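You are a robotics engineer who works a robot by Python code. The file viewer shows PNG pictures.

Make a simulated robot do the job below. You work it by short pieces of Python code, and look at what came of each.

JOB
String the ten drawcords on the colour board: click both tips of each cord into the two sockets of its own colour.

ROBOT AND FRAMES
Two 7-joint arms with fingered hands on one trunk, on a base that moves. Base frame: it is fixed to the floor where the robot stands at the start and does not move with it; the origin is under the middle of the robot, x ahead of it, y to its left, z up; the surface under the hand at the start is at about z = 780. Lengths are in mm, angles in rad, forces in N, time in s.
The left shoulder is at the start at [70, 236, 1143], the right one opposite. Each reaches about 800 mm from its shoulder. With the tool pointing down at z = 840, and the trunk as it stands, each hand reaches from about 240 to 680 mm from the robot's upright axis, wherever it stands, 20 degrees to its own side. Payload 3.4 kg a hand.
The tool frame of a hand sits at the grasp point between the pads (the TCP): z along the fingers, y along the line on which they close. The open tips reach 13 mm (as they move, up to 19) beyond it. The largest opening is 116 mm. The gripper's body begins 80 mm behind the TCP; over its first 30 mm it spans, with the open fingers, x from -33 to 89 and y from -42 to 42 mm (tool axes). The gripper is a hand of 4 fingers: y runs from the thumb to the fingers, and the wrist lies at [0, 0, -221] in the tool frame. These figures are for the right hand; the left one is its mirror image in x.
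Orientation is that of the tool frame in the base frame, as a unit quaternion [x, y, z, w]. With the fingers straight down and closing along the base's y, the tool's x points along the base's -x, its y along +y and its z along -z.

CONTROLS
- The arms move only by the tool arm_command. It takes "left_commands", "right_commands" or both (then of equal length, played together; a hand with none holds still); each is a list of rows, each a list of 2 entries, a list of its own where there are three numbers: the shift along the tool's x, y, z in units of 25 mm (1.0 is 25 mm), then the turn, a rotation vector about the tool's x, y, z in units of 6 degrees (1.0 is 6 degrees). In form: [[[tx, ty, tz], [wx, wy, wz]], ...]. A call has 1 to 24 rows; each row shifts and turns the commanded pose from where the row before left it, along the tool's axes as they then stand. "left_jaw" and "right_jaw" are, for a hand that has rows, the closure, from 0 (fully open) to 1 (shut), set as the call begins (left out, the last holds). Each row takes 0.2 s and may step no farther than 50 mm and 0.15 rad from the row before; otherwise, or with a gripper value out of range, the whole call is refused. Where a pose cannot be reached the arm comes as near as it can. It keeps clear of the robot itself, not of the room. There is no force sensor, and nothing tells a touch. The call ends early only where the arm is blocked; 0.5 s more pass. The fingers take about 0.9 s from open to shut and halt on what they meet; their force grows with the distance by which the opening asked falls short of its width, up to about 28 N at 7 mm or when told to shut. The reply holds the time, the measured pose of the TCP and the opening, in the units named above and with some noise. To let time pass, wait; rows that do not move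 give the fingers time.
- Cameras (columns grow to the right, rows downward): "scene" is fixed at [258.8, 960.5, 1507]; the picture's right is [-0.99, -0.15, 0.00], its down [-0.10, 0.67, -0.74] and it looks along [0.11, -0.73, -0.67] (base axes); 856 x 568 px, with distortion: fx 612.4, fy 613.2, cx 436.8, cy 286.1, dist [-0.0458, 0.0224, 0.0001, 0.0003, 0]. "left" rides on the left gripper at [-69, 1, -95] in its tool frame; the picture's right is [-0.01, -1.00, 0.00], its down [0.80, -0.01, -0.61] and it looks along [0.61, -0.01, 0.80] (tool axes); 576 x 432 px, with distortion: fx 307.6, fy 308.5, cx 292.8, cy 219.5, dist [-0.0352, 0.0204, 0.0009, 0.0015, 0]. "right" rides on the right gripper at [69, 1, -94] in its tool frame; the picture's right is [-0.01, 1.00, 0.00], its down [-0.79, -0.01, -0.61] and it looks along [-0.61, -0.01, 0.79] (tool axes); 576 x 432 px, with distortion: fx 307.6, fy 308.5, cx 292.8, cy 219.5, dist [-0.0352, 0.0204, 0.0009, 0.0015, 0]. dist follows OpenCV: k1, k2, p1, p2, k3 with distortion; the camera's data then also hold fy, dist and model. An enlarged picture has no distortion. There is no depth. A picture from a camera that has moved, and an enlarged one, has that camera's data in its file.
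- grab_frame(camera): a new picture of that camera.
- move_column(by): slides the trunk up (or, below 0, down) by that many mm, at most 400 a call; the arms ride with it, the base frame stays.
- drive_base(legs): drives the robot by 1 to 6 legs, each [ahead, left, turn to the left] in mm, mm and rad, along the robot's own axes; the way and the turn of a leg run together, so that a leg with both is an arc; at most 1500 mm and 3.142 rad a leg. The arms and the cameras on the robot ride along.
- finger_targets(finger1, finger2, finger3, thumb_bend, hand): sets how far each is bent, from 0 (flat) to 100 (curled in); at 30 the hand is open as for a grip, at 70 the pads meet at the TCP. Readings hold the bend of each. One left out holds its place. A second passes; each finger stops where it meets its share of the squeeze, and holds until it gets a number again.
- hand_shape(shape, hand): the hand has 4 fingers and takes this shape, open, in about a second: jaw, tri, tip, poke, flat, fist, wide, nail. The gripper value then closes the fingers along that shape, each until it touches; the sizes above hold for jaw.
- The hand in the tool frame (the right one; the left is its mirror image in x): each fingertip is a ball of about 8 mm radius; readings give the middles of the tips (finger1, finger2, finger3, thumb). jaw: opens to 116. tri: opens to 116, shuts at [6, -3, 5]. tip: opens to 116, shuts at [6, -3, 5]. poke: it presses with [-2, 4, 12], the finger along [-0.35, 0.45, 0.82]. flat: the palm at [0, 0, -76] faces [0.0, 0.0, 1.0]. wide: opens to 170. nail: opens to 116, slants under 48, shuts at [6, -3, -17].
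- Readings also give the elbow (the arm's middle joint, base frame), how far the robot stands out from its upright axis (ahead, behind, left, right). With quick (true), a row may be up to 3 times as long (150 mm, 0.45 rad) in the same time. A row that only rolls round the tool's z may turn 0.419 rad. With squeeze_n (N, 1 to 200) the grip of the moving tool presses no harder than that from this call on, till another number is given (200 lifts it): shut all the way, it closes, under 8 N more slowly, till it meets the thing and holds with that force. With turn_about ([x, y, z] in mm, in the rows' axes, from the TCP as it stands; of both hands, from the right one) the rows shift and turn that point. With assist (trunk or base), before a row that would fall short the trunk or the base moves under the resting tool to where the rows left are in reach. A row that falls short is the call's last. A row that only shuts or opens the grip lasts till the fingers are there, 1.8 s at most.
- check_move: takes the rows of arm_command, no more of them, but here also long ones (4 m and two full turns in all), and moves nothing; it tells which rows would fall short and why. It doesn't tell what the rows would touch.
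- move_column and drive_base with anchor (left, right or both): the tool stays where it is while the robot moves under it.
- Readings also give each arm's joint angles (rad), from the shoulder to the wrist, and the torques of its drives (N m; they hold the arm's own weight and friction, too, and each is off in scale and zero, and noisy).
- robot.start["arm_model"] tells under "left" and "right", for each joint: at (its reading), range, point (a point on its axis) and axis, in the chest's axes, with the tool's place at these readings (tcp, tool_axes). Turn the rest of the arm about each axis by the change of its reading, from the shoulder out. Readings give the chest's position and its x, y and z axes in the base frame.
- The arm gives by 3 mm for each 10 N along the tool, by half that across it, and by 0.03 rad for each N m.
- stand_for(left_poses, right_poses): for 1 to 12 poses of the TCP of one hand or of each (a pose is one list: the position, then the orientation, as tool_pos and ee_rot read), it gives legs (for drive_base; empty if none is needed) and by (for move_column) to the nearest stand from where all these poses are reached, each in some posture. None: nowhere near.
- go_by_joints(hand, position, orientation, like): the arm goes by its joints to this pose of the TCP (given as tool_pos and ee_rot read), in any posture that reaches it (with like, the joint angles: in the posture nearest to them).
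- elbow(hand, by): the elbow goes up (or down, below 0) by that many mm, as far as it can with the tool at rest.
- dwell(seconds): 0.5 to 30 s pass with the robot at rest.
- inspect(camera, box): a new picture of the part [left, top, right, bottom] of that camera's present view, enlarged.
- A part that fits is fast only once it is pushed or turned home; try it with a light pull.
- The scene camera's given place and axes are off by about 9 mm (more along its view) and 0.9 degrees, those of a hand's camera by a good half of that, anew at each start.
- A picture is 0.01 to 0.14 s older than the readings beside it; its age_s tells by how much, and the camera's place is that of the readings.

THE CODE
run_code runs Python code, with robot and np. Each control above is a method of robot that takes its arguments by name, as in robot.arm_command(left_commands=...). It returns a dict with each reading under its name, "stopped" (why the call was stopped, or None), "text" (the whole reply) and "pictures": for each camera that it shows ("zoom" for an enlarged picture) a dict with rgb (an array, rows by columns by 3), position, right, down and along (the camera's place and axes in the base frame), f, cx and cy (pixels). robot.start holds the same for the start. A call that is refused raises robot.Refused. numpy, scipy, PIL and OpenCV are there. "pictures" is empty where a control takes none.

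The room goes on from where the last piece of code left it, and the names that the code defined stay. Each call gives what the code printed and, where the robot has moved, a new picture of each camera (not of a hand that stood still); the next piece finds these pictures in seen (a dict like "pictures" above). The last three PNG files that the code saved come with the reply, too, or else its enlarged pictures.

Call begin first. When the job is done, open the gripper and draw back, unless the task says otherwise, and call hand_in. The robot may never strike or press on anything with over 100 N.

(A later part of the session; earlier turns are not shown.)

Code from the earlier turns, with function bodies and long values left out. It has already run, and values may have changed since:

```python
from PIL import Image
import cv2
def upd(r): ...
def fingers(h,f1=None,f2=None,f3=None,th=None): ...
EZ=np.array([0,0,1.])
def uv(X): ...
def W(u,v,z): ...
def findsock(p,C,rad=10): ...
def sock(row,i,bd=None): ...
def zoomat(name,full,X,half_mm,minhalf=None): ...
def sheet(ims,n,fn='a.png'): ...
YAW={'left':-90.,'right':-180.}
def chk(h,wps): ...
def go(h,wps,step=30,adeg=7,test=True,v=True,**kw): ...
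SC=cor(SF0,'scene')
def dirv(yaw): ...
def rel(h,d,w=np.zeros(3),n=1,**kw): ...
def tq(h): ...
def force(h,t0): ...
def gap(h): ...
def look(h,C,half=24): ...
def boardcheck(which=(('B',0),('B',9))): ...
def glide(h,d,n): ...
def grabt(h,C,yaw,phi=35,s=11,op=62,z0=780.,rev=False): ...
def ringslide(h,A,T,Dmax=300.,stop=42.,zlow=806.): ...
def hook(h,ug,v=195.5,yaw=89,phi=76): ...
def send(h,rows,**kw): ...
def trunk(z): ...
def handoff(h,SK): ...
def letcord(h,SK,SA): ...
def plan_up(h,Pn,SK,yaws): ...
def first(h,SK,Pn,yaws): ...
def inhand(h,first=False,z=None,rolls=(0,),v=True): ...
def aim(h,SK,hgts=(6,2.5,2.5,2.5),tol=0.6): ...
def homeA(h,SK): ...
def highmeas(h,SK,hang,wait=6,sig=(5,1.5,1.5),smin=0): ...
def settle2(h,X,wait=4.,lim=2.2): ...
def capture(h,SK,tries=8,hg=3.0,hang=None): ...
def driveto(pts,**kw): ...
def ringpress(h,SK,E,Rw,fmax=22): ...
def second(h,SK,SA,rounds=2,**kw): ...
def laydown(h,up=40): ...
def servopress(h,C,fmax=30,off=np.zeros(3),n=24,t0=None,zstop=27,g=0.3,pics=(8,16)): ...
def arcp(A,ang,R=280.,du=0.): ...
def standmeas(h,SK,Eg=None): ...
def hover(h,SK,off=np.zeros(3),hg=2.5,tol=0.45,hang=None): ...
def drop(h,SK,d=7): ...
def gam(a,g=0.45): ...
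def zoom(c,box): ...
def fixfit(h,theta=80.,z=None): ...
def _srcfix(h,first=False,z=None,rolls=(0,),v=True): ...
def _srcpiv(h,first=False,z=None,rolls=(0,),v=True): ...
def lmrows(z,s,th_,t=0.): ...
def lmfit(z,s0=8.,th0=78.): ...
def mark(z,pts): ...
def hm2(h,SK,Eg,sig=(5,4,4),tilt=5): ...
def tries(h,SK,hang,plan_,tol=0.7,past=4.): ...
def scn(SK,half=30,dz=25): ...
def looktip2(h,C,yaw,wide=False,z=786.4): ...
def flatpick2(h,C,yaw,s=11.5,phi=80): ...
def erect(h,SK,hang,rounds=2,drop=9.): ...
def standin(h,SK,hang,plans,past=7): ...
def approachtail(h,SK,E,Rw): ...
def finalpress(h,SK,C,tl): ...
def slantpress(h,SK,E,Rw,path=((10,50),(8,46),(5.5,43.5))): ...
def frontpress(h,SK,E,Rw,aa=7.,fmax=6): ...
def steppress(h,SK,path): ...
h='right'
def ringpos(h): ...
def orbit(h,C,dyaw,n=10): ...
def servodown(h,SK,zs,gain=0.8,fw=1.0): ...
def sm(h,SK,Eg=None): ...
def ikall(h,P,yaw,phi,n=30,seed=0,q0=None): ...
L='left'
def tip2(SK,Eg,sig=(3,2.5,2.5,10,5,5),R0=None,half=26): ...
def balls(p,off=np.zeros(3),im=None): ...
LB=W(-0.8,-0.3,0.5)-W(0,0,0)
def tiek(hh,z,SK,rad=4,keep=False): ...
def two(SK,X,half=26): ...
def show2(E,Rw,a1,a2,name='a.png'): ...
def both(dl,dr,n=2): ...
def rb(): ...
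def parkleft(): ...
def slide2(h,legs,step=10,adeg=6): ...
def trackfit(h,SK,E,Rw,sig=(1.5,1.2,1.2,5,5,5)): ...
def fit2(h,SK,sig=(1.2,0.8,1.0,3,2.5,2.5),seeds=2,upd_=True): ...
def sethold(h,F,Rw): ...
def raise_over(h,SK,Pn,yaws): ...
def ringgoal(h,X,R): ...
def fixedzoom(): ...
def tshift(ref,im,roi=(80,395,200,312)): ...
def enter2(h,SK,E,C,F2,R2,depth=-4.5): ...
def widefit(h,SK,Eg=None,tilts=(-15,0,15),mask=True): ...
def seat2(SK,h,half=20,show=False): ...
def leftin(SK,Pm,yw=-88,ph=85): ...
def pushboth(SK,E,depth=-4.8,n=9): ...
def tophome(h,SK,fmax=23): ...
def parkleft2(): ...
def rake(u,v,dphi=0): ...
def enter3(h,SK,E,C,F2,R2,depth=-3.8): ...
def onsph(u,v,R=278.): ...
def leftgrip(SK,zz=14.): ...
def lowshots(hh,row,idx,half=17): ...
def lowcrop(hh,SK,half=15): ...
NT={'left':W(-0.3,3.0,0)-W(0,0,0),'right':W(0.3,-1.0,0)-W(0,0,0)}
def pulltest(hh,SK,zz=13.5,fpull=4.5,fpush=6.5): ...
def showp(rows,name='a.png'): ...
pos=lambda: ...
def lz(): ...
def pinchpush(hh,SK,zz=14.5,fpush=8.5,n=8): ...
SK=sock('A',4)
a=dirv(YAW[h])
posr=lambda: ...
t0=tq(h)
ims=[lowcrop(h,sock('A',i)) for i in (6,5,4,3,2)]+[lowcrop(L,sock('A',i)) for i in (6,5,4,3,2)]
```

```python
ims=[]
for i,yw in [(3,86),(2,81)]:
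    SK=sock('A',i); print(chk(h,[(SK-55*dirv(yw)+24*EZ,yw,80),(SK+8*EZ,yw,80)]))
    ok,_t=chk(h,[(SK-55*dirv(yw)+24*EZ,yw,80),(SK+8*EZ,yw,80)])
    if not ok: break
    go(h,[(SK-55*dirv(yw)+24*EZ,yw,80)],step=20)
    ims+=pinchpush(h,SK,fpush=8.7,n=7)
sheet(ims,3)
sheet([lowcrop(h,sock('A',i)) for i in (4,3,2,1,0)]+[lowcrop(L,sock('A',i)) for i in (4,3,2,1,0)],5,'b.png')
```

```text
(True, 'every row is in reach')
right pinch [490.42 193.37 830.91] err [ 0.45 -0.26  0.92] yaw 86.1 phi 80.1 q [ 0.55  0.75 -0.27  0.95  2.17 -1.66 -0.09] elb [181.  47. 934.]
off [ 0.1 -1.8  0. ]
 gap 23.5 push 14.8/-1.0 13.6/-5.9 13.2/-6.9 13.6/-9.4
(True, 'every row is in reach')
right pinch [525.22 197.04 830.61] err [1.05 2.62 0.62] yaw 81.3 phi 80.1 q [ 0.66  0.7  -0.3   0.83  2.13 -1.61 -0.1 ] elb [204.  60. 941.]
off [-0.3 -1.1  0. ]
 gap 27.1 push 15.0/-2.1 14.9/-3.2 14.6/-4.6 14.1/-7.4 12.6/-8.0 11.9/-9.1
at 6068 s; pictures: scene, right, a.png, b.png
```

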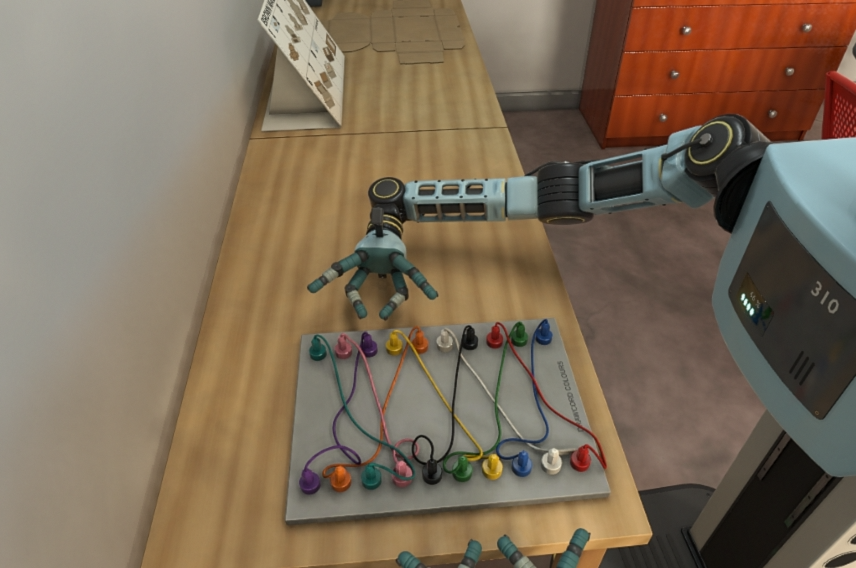

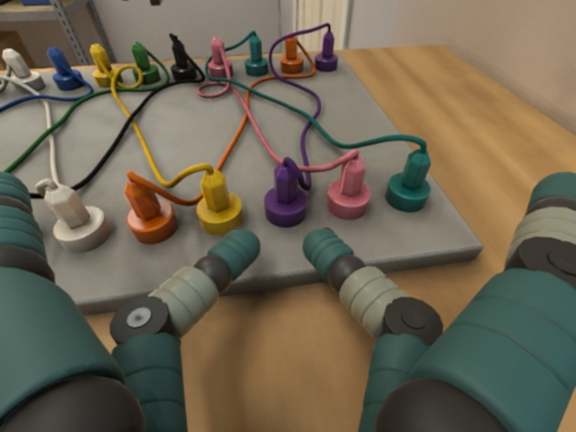

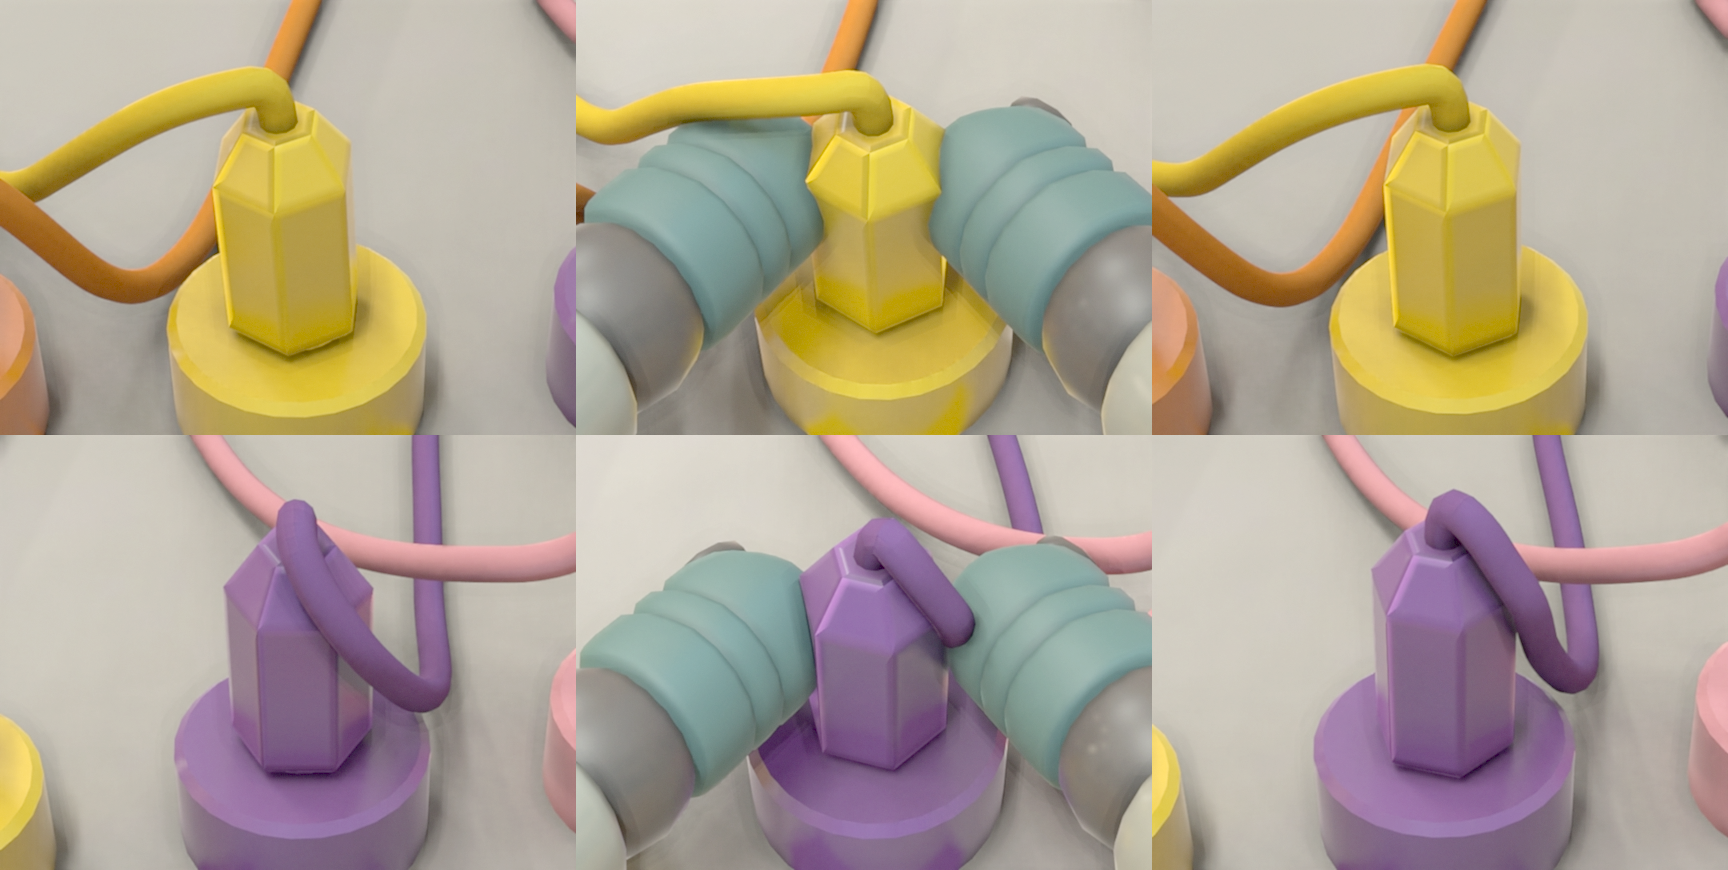

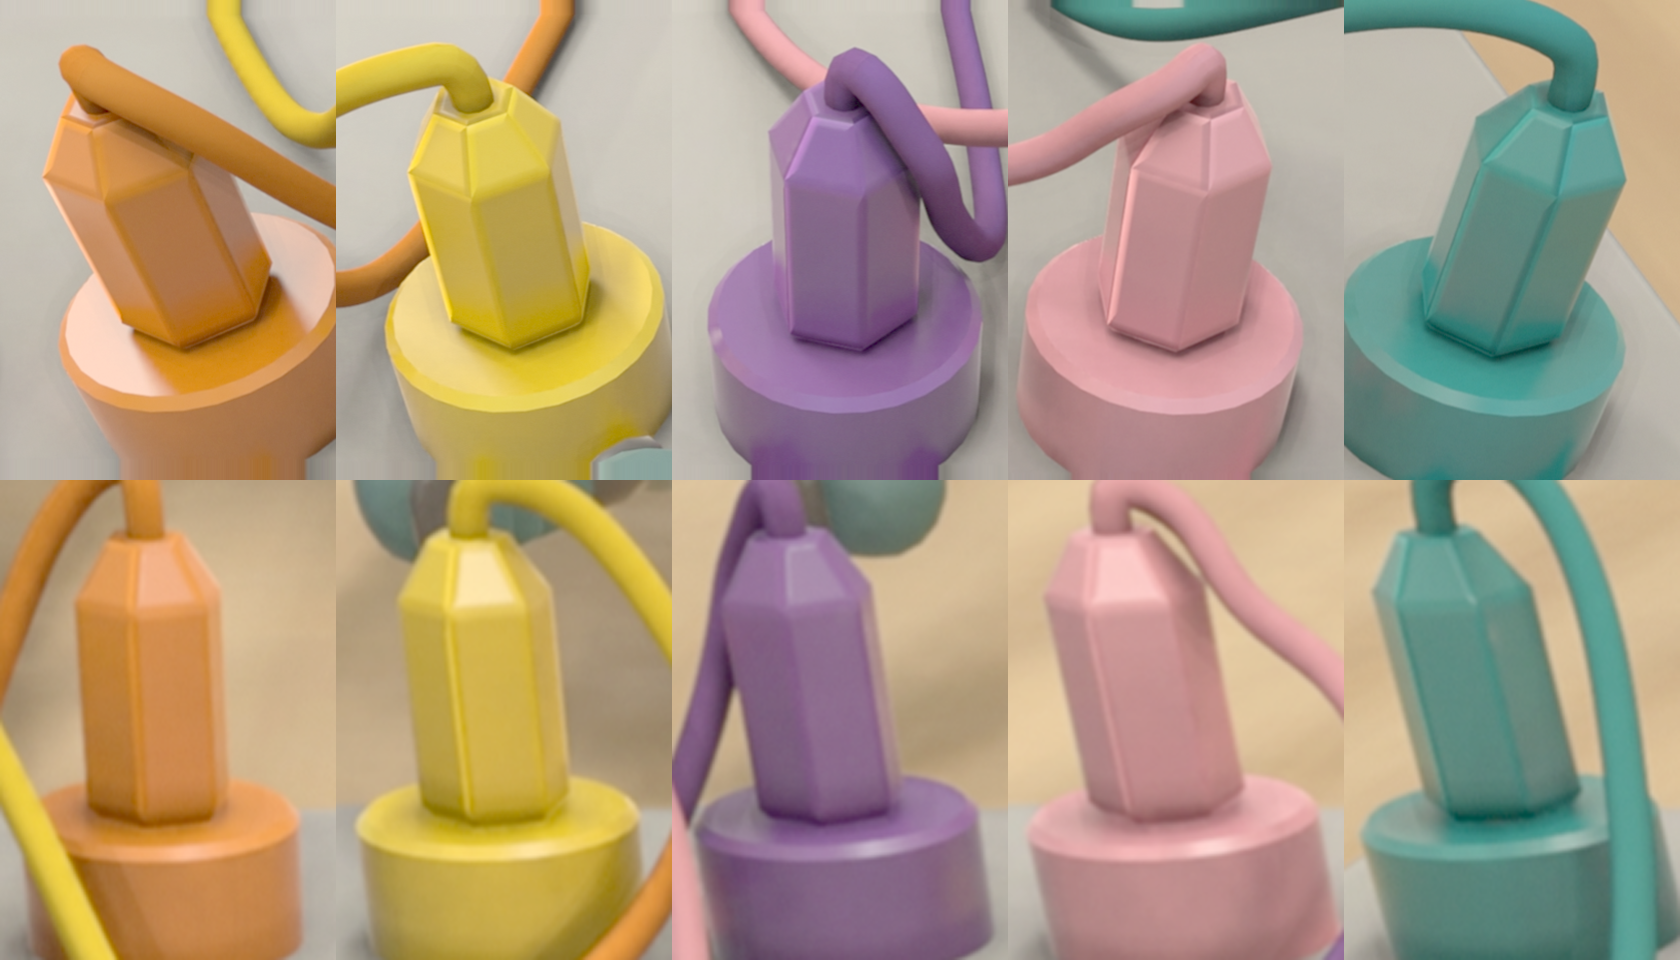

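```python
go(h,[(W(440,175,845),90,86)],step=20)
sheet([lowcrop(h,sock('B',i)) for i in range(10)],5)
```

```text
right pinch [440.4  174.83 843.84] err [ 0.4  -0.17 -1.16] yaw 90.1 phi 86.0 q [ 0.4   0.84 -0.21  1.05  2.34 -1.75 -0.12] elb [149.  28. 930.]
at 6070 s; pictures: scene, right, a.png
```

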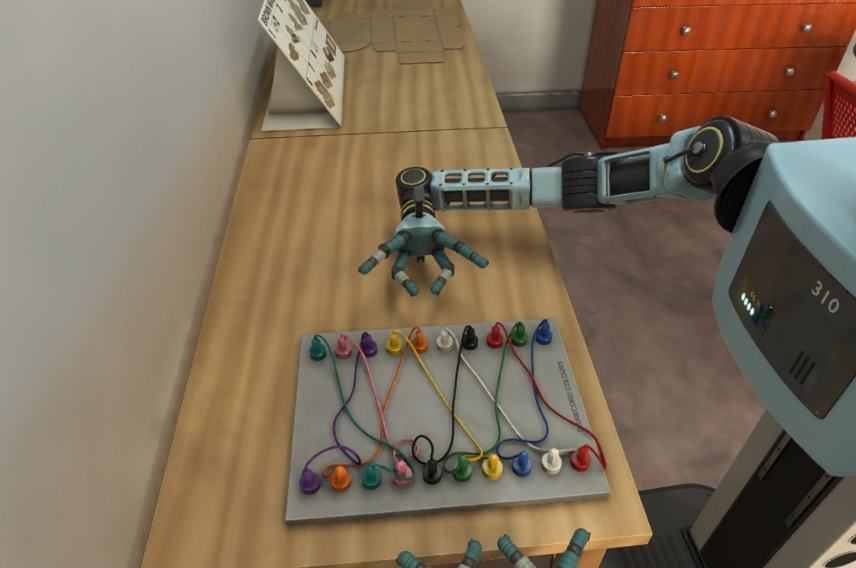

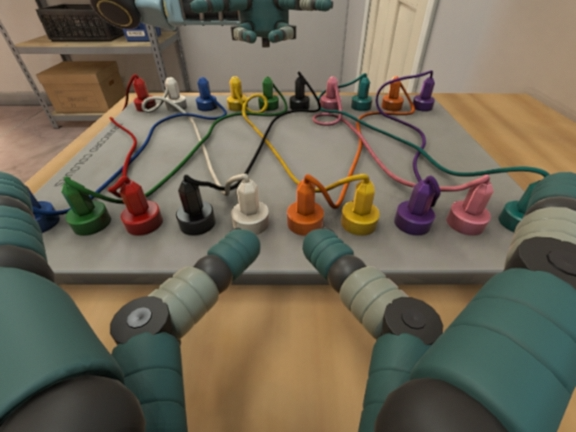

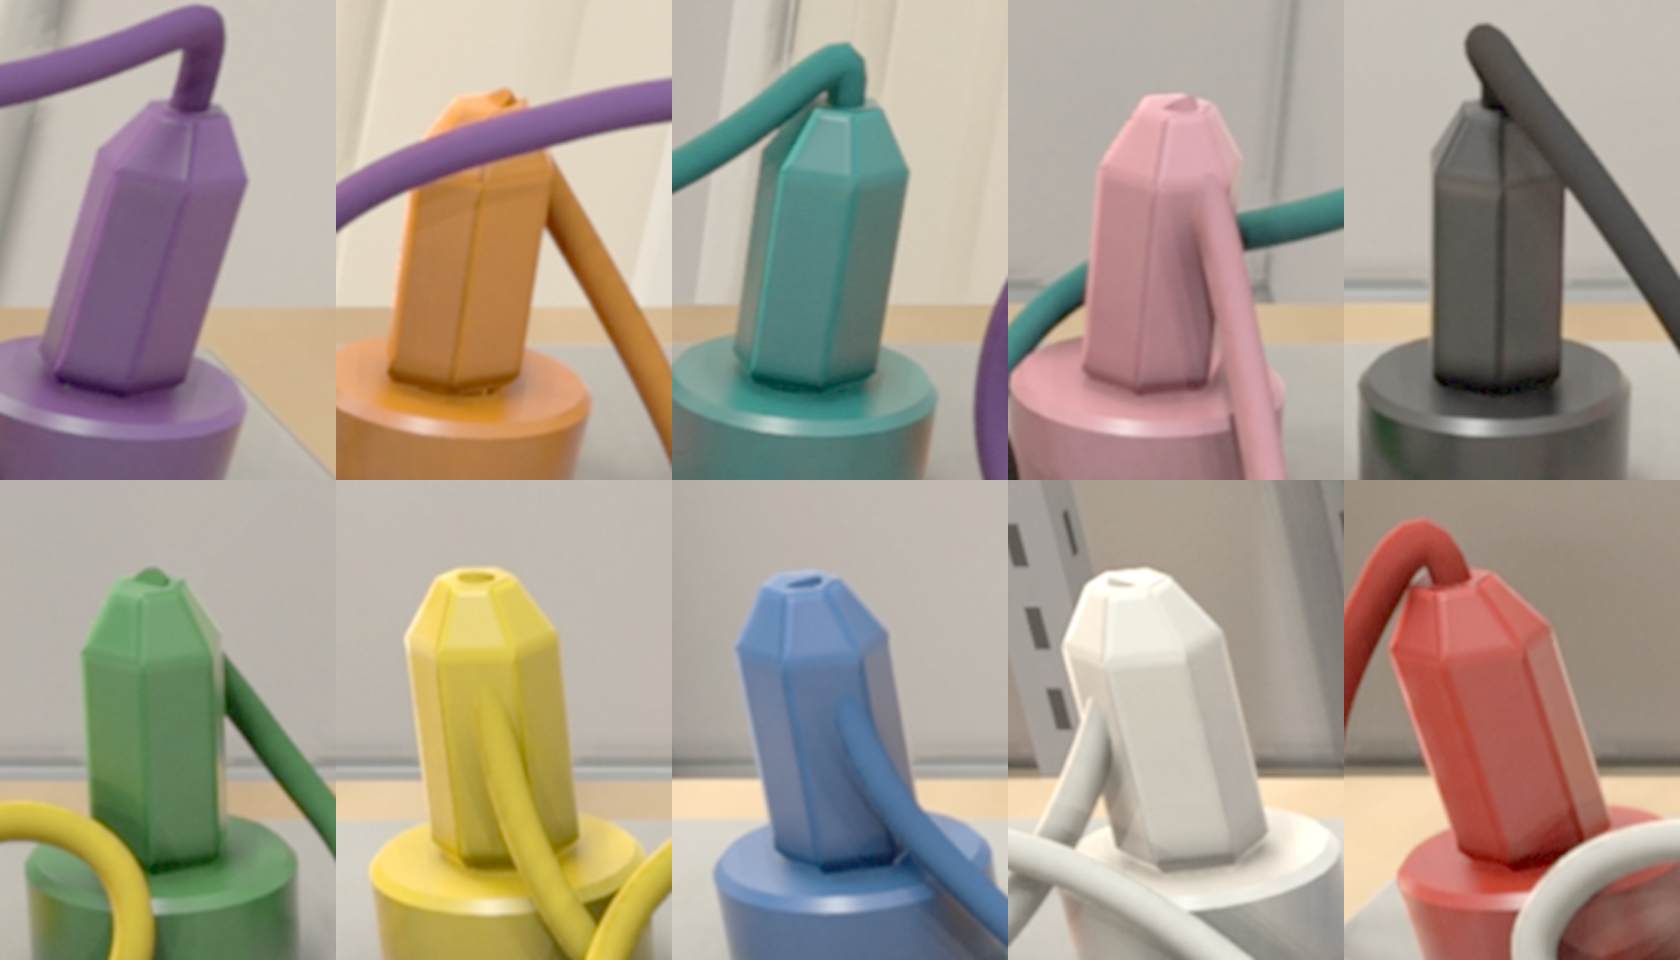

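```python
SK=sock('B',1); yw=-80
wp=[(W(500,560,850),-84,86),(SK-55*dirv(yw)+24*EZ,yw,83)]
print(chk(L,wp+[(SK+8*EZ,yw,83)]))
go(L,wp,step=20)
a=dirv(YAW[L]); pos=lambda: ringpos(L)+LB
z=look(L,SK+8*EZ,26); C,sc=findsock(z,SK+NT[L],3.0); off=0.6*(C-SK-NT[L]); print(uv(off))
sheet([lowcrop(L,sock('B',i)) for i in range(4)],4)
```

```text
(True, 'every row is in reach')
left pinch [560.21 521.47 830.59] err [-0.58 -1.05  0.6 ] yaw -80.3 phi 83.0 q [ 0.85  0.24 -0.53  0.74  2.01 -1.29 -0.06] elb [218. 756. 929.]
[ 0.17 -0.76  0.  ]
at 6072 s; pictures: scene, left, a.png
```

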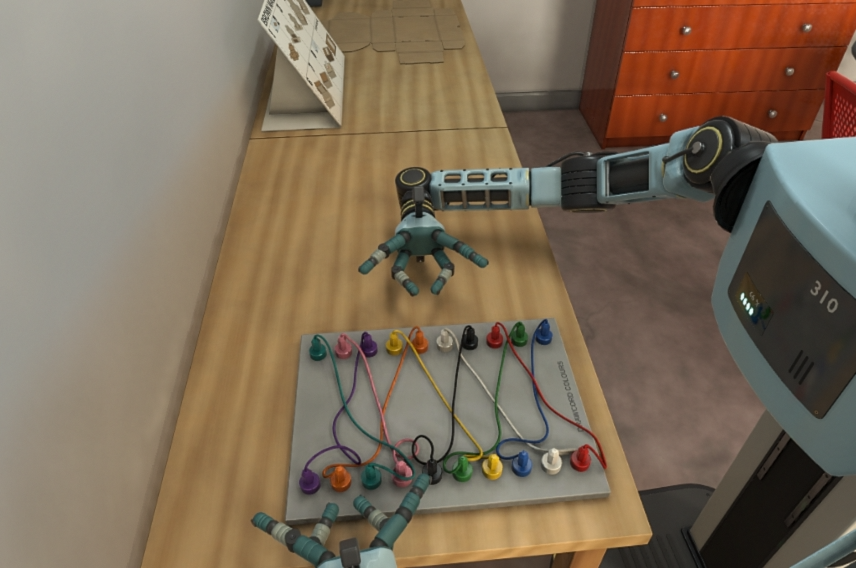

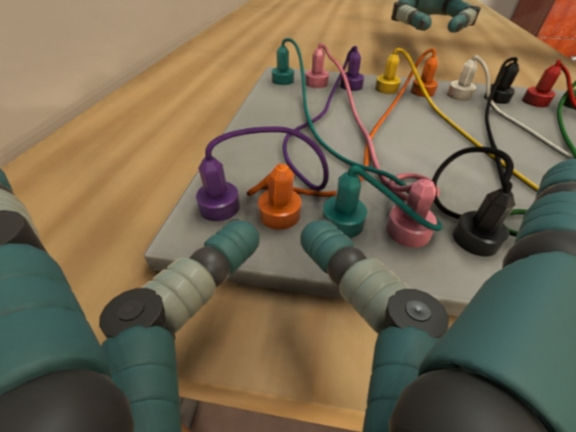

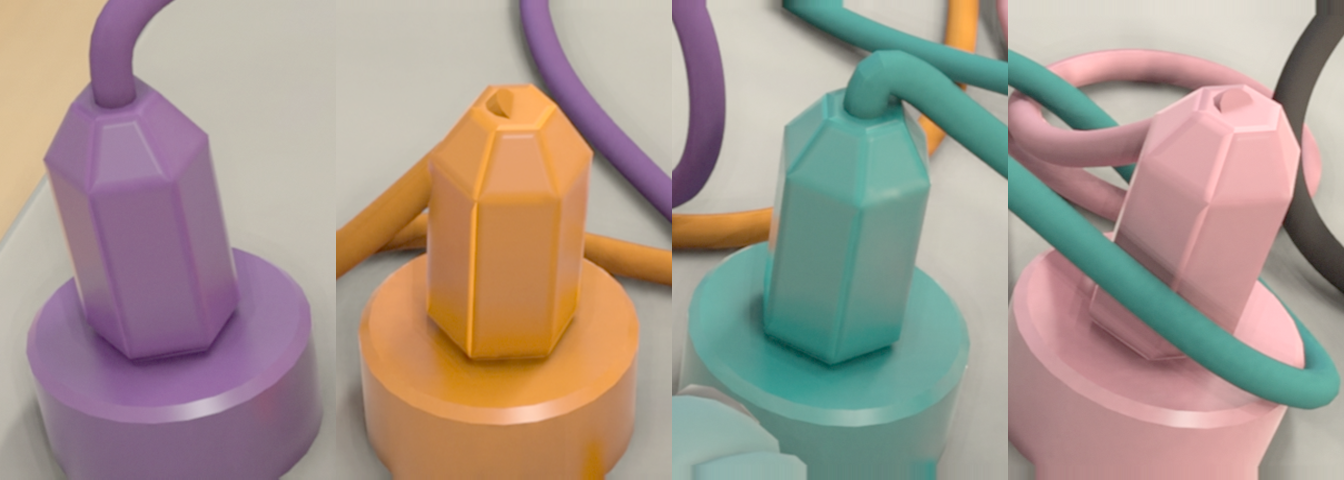

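```python
glide(L,SK+off-14*a+15*EZ-pos(),7); glide(L,SK+off+15*EZ-pos(),5)
fingers(L,f2=72,f3=72); fingers(L,f2=74,f3=74); t0=tq(L); print(gap(L))
ims=[lowcrop(h,SK)]; ims2=[lowcrop(L,SK)]
if gap(L)>21:
  for k in range(7):
    rel(L,-1.0*EZ+(0.3*a if k<3 else 0*a)); f=force(L,t0); print(uv(pos()-SK).round(1),f.round(1),gap(L))
    if -f[2]>8.7 or gap(L)<21: break
  ims.append(lowcrop(h,SK)); ims2.append(lowcrop(L,SK))
  rel(L,1.2*EZ)
fingers(L,f2=71,f3=71); fingers(L,f2=64,f3=64); glide(L,-15*a+5*EZ,5); glide(L,-35*a+4*EZ,8)
ims.append(lowcrop(h,SK)); ims2.append(lowcrop(L,SK))
sheet(ims+ims2,len(ims))
```

```text
24.9
[ 0.2 -0.7 14.8] [ 1.6 -0.8 -1.2] 23.7
[ 0.2 -0.7 14.5] [ 0.9 -0.3 -3.9] 23.7
[-0.1 -0.9 12.7] [ 1.7 -0.6 -5.3] 23.7
[-0.2 -1.  12.2] [-0.8  0.8 -6.3] 23.7
[-1.1 -1.  11.7] [ 1.6 -0.2 -6.5] 23.7
[-0.9 -2.  11.2] [ 2.5  0.  -7.2] 23.7
[-0.6 -0.9  9.9] [-0.2  1.3 -7.2] 23.7
at 6088 s; pictures: scene, left, a.png
```

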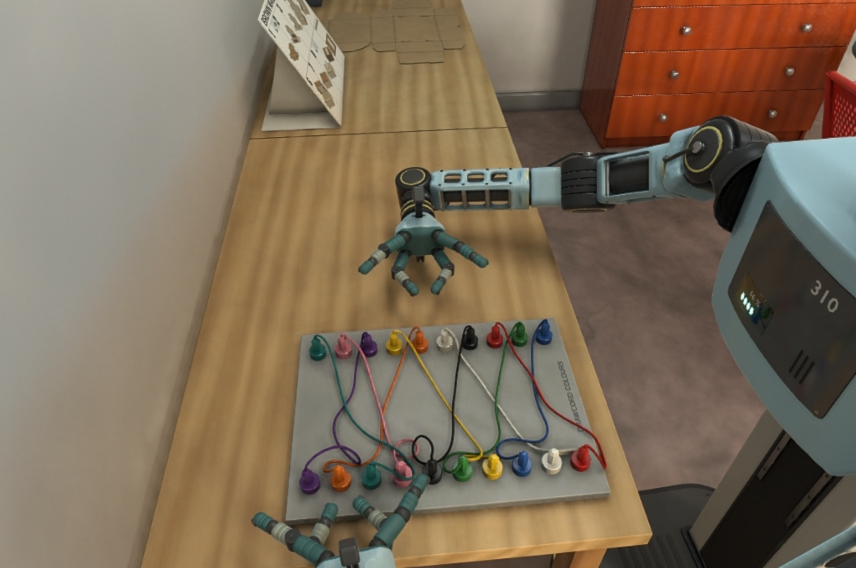

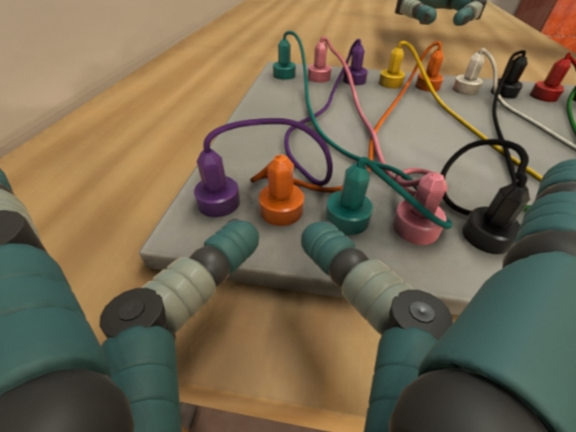

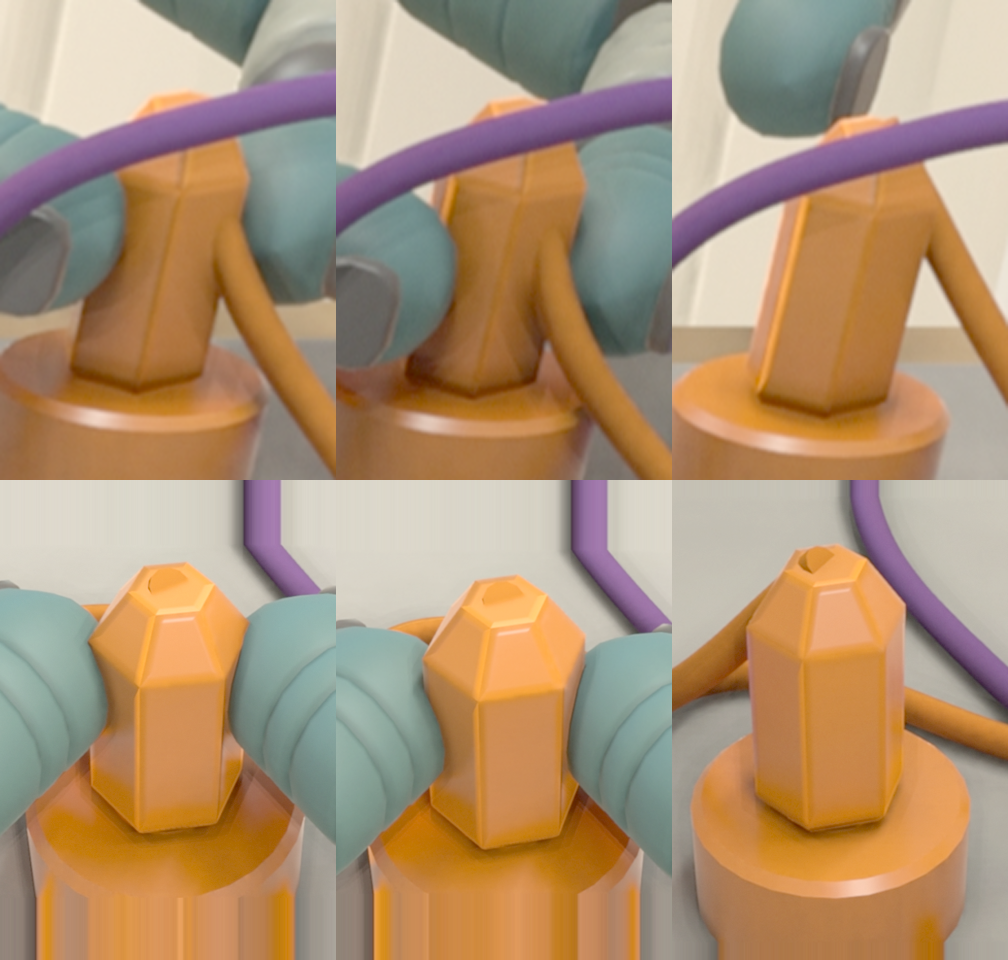

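```python
go(L,[(W(520,565,840),-84,88),(W(440,625,790),-88,98)])
sheet([lowcrop(L,sock('B',i)) for i in range(10)],5)
boardcheck((('B',0),('B',9),('A',0),('A',9)))
```

```text
left pinch [440.76 626.86 789.55] err [ 0.76  1.86 -0.45] yaw -88.0 phi 98.3 q [ 0.53  0.42 -0.36  0.81  2.25 -1.69 -0.28] elb [152. 804. 887.]
 board shift [ 0.08 -0.02  0.04  0.16  0.02  0.08  0.06 -0.1 ]
at 6090 s; pictures: scene, left, a.png
```

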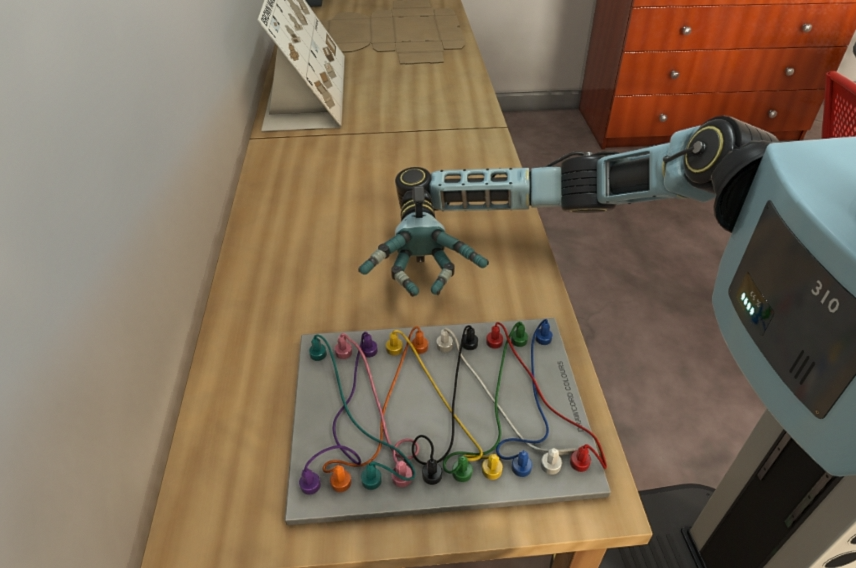

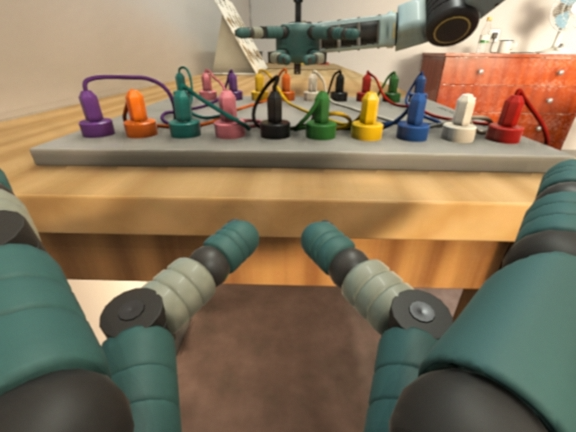

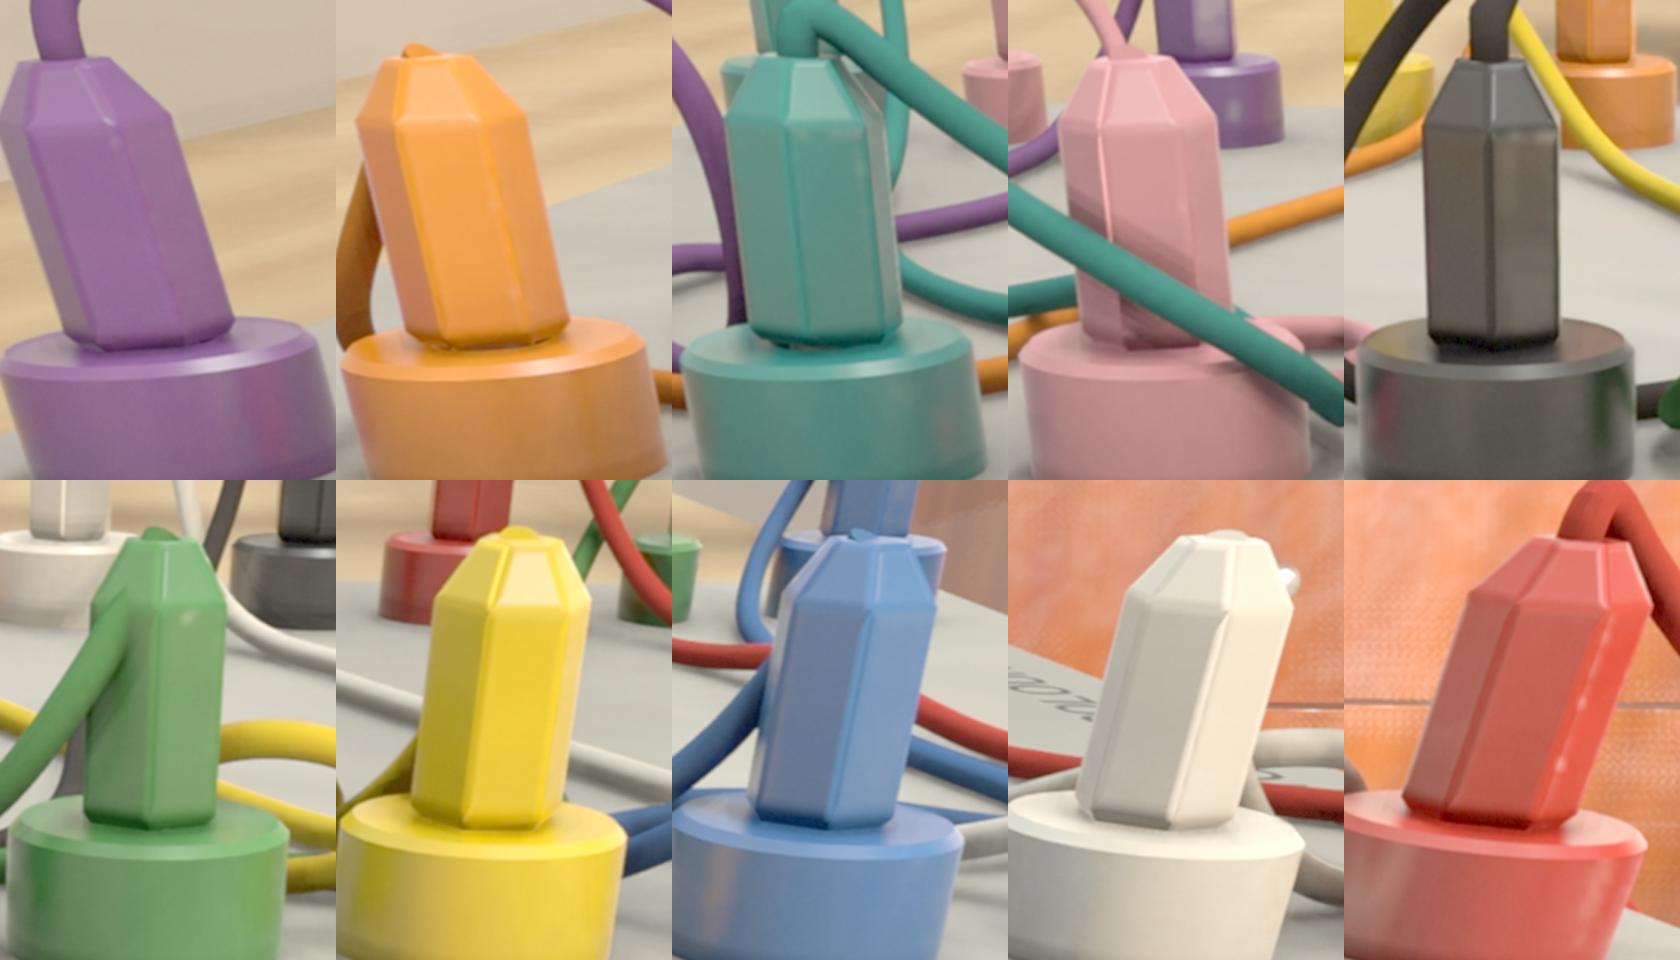

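```python
SK=sock('B',2); yw=-88
wp=[(W(480,600,835),-88,88),(SK-55*dirv(yw)+24*EZ,yw,83)]
print(chk(L,wp+[(SK+8*EZ,yw,83)]))
go(L,wp,step=20)
ims=pinchpush(L,SK,fpush=8.5,n=7)
sheet(ims,3)
go(L,[(W(490,570,840),-88,88),(W(470,625,790),-88,98)],v=False)
sheet([lowcrop(L,sock('B',i)) for i in range(5)]+[lowcrop(h,sock('B',i)) for i in range(5)],5,'b.png')
```

```text
(True, 'every row is in reach')
left pinch [528.48 522.74 828.89] err [-0.97 -0.33 -1.1 ] yaw -88.2 phi 82.9 q [ 0.84  0.25 -0.55  0.75  2.02 -1.43 -0.08] elb [219. 760. 930.]
off [-0.3  0.6  0. ]
 gap 23.1 push 14.5/-0.1 14.3/-0.9 13.2/-4.3 12.8/-6.6 12.4/-8.5
at 6110 s; pictures: scene, left, a.png, b.png
```

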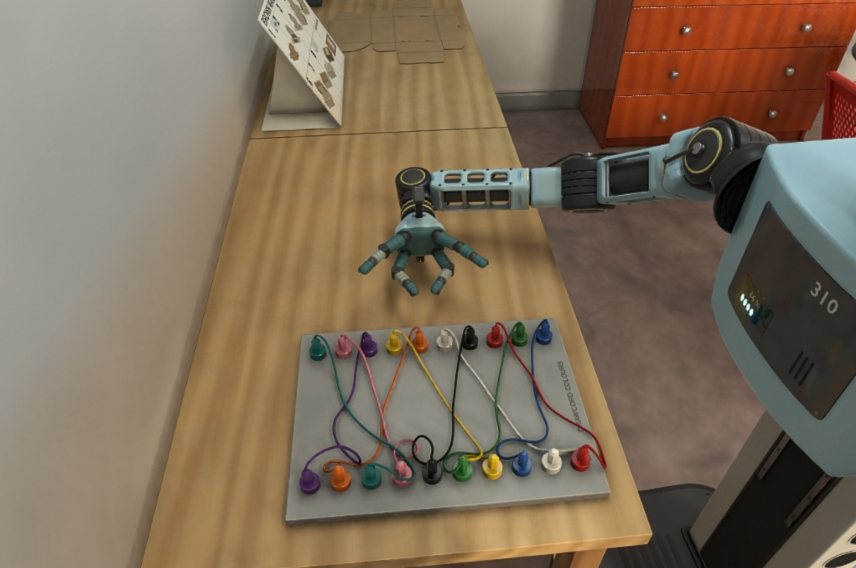

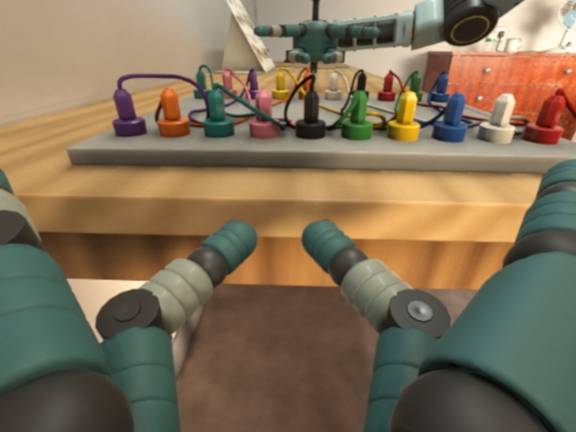

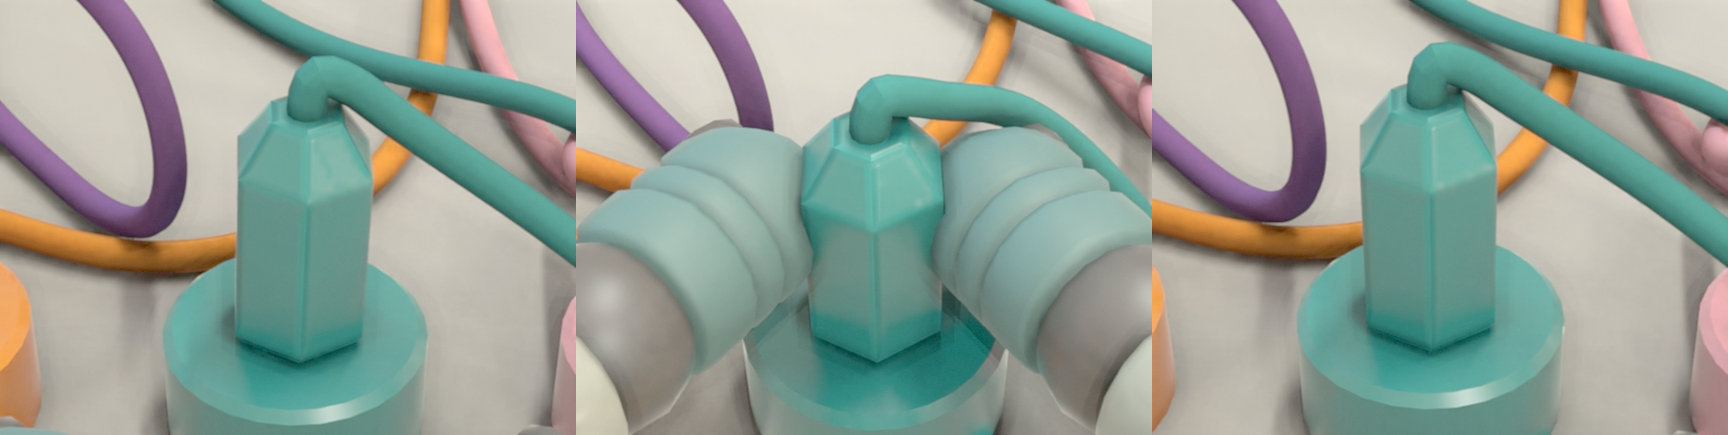

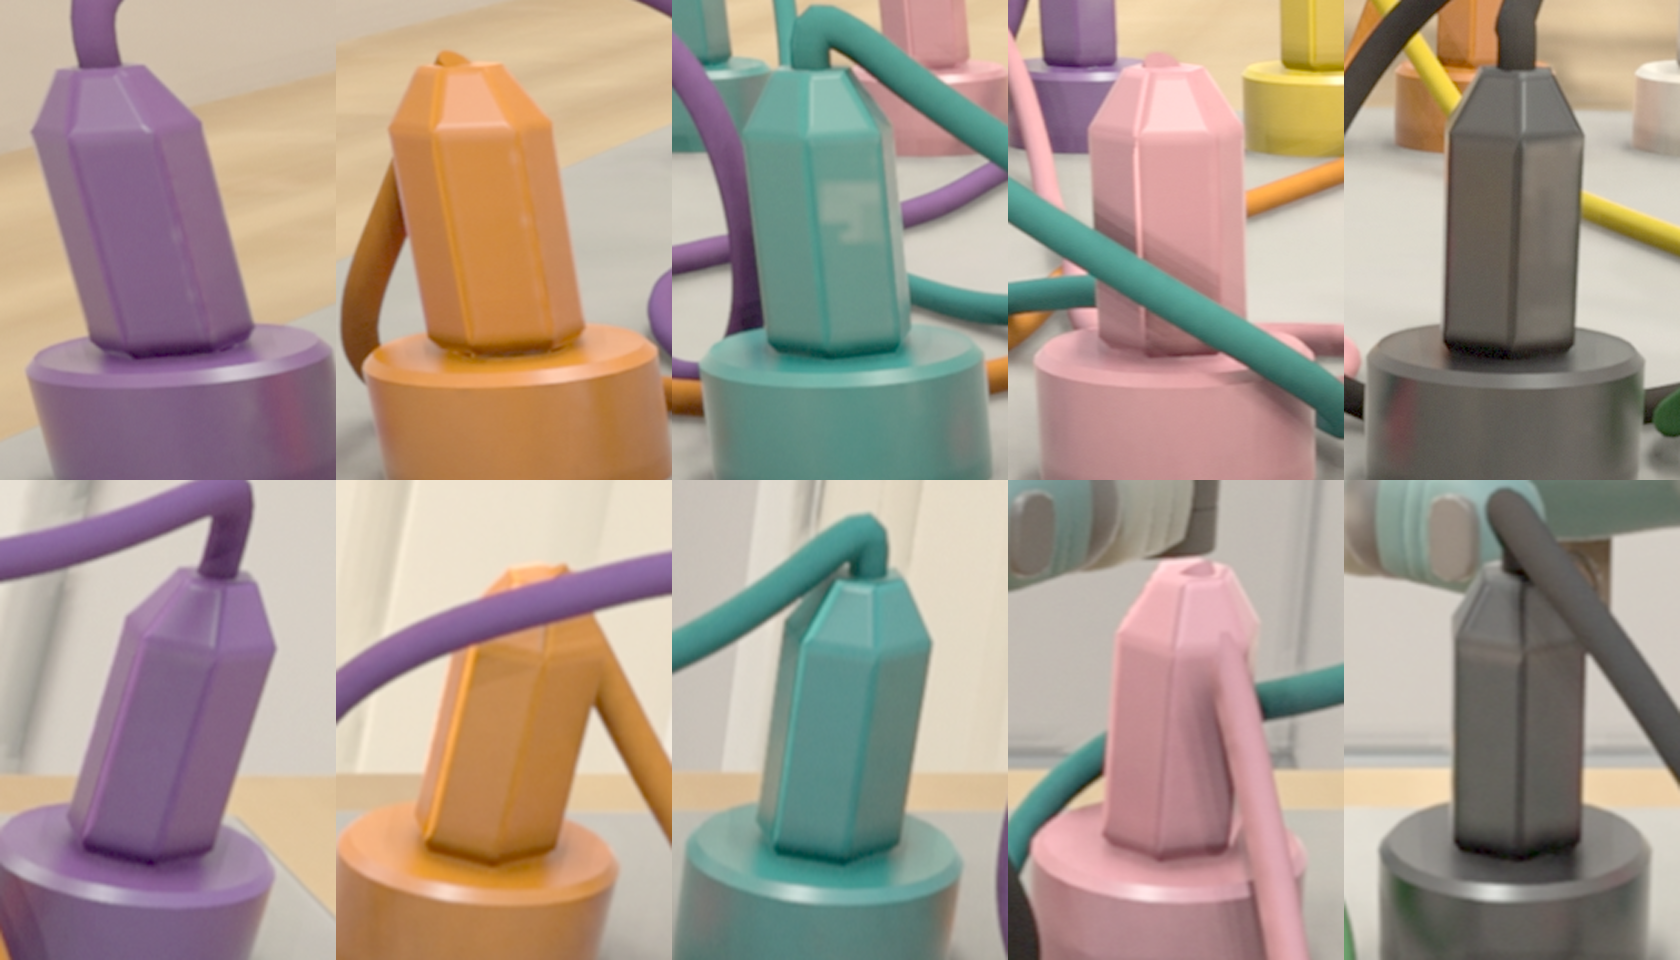

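```python
go(L,[(W(440,660,860),-85,88),(W(400,700,940),-75,75)])
go(h,[(W(400,150,900),90,78),(W(330,110,990),88,68)])
z0=[[[0.,0.,0.],[0.,0.,0.]]]*3
upd(robot.arm_command(left_commands=z0,right_commands=z0,left_jaw=0.,right_jaw=0.))
r=upd(robot.dwell(seconds=8))
print([l for l in r['text'].split('\n') if 'open' in l.lower()])
now=robot.grab_frame(camera='scene')['pictures']['scene']['rgb']; st=robot.start['pictures']['scene']['rgb']
Image.fromarray(np.hstack([st,now])).save('a.png')
zz=robot.inspect(camera='scene',box=[270,290,630,540])['pictures']['zoom']['rgb']
Image.fromarray(cv2.resize(zz,None,fx=1.6,fy=1.6,interpolation=cv2.INTER_CUBIC)).save('b.png')
sheet([cv2.resize(zoomat('scene',SC,sock(r_,i)+8*EZ,22)['rgb'],(330,219)) for r_ in 'AB' for i in range(10)],5,'c.png')
```

```text
left pinch [399.32 699.32 943.69] err [-0.68 -0.68  3.69] yaw -74.9 phi 74.6 q [ 0.19  1.07 -0.08  1.8   2.3  -1.22  0.36] elb [ 45. 932. 966.]
right pinch [329.08 111.37 990.4 ] err [-0.92  1.37  0.4 ] yaw 87.9 phi 68.0 q [-0.36  1.14  0.74  1.71  2.42 -1.76  0.33] elb [ 37. -41. 992.]
[]
at 6124 s; pictures: scene, right, left, a.png, b.png, c.png
```

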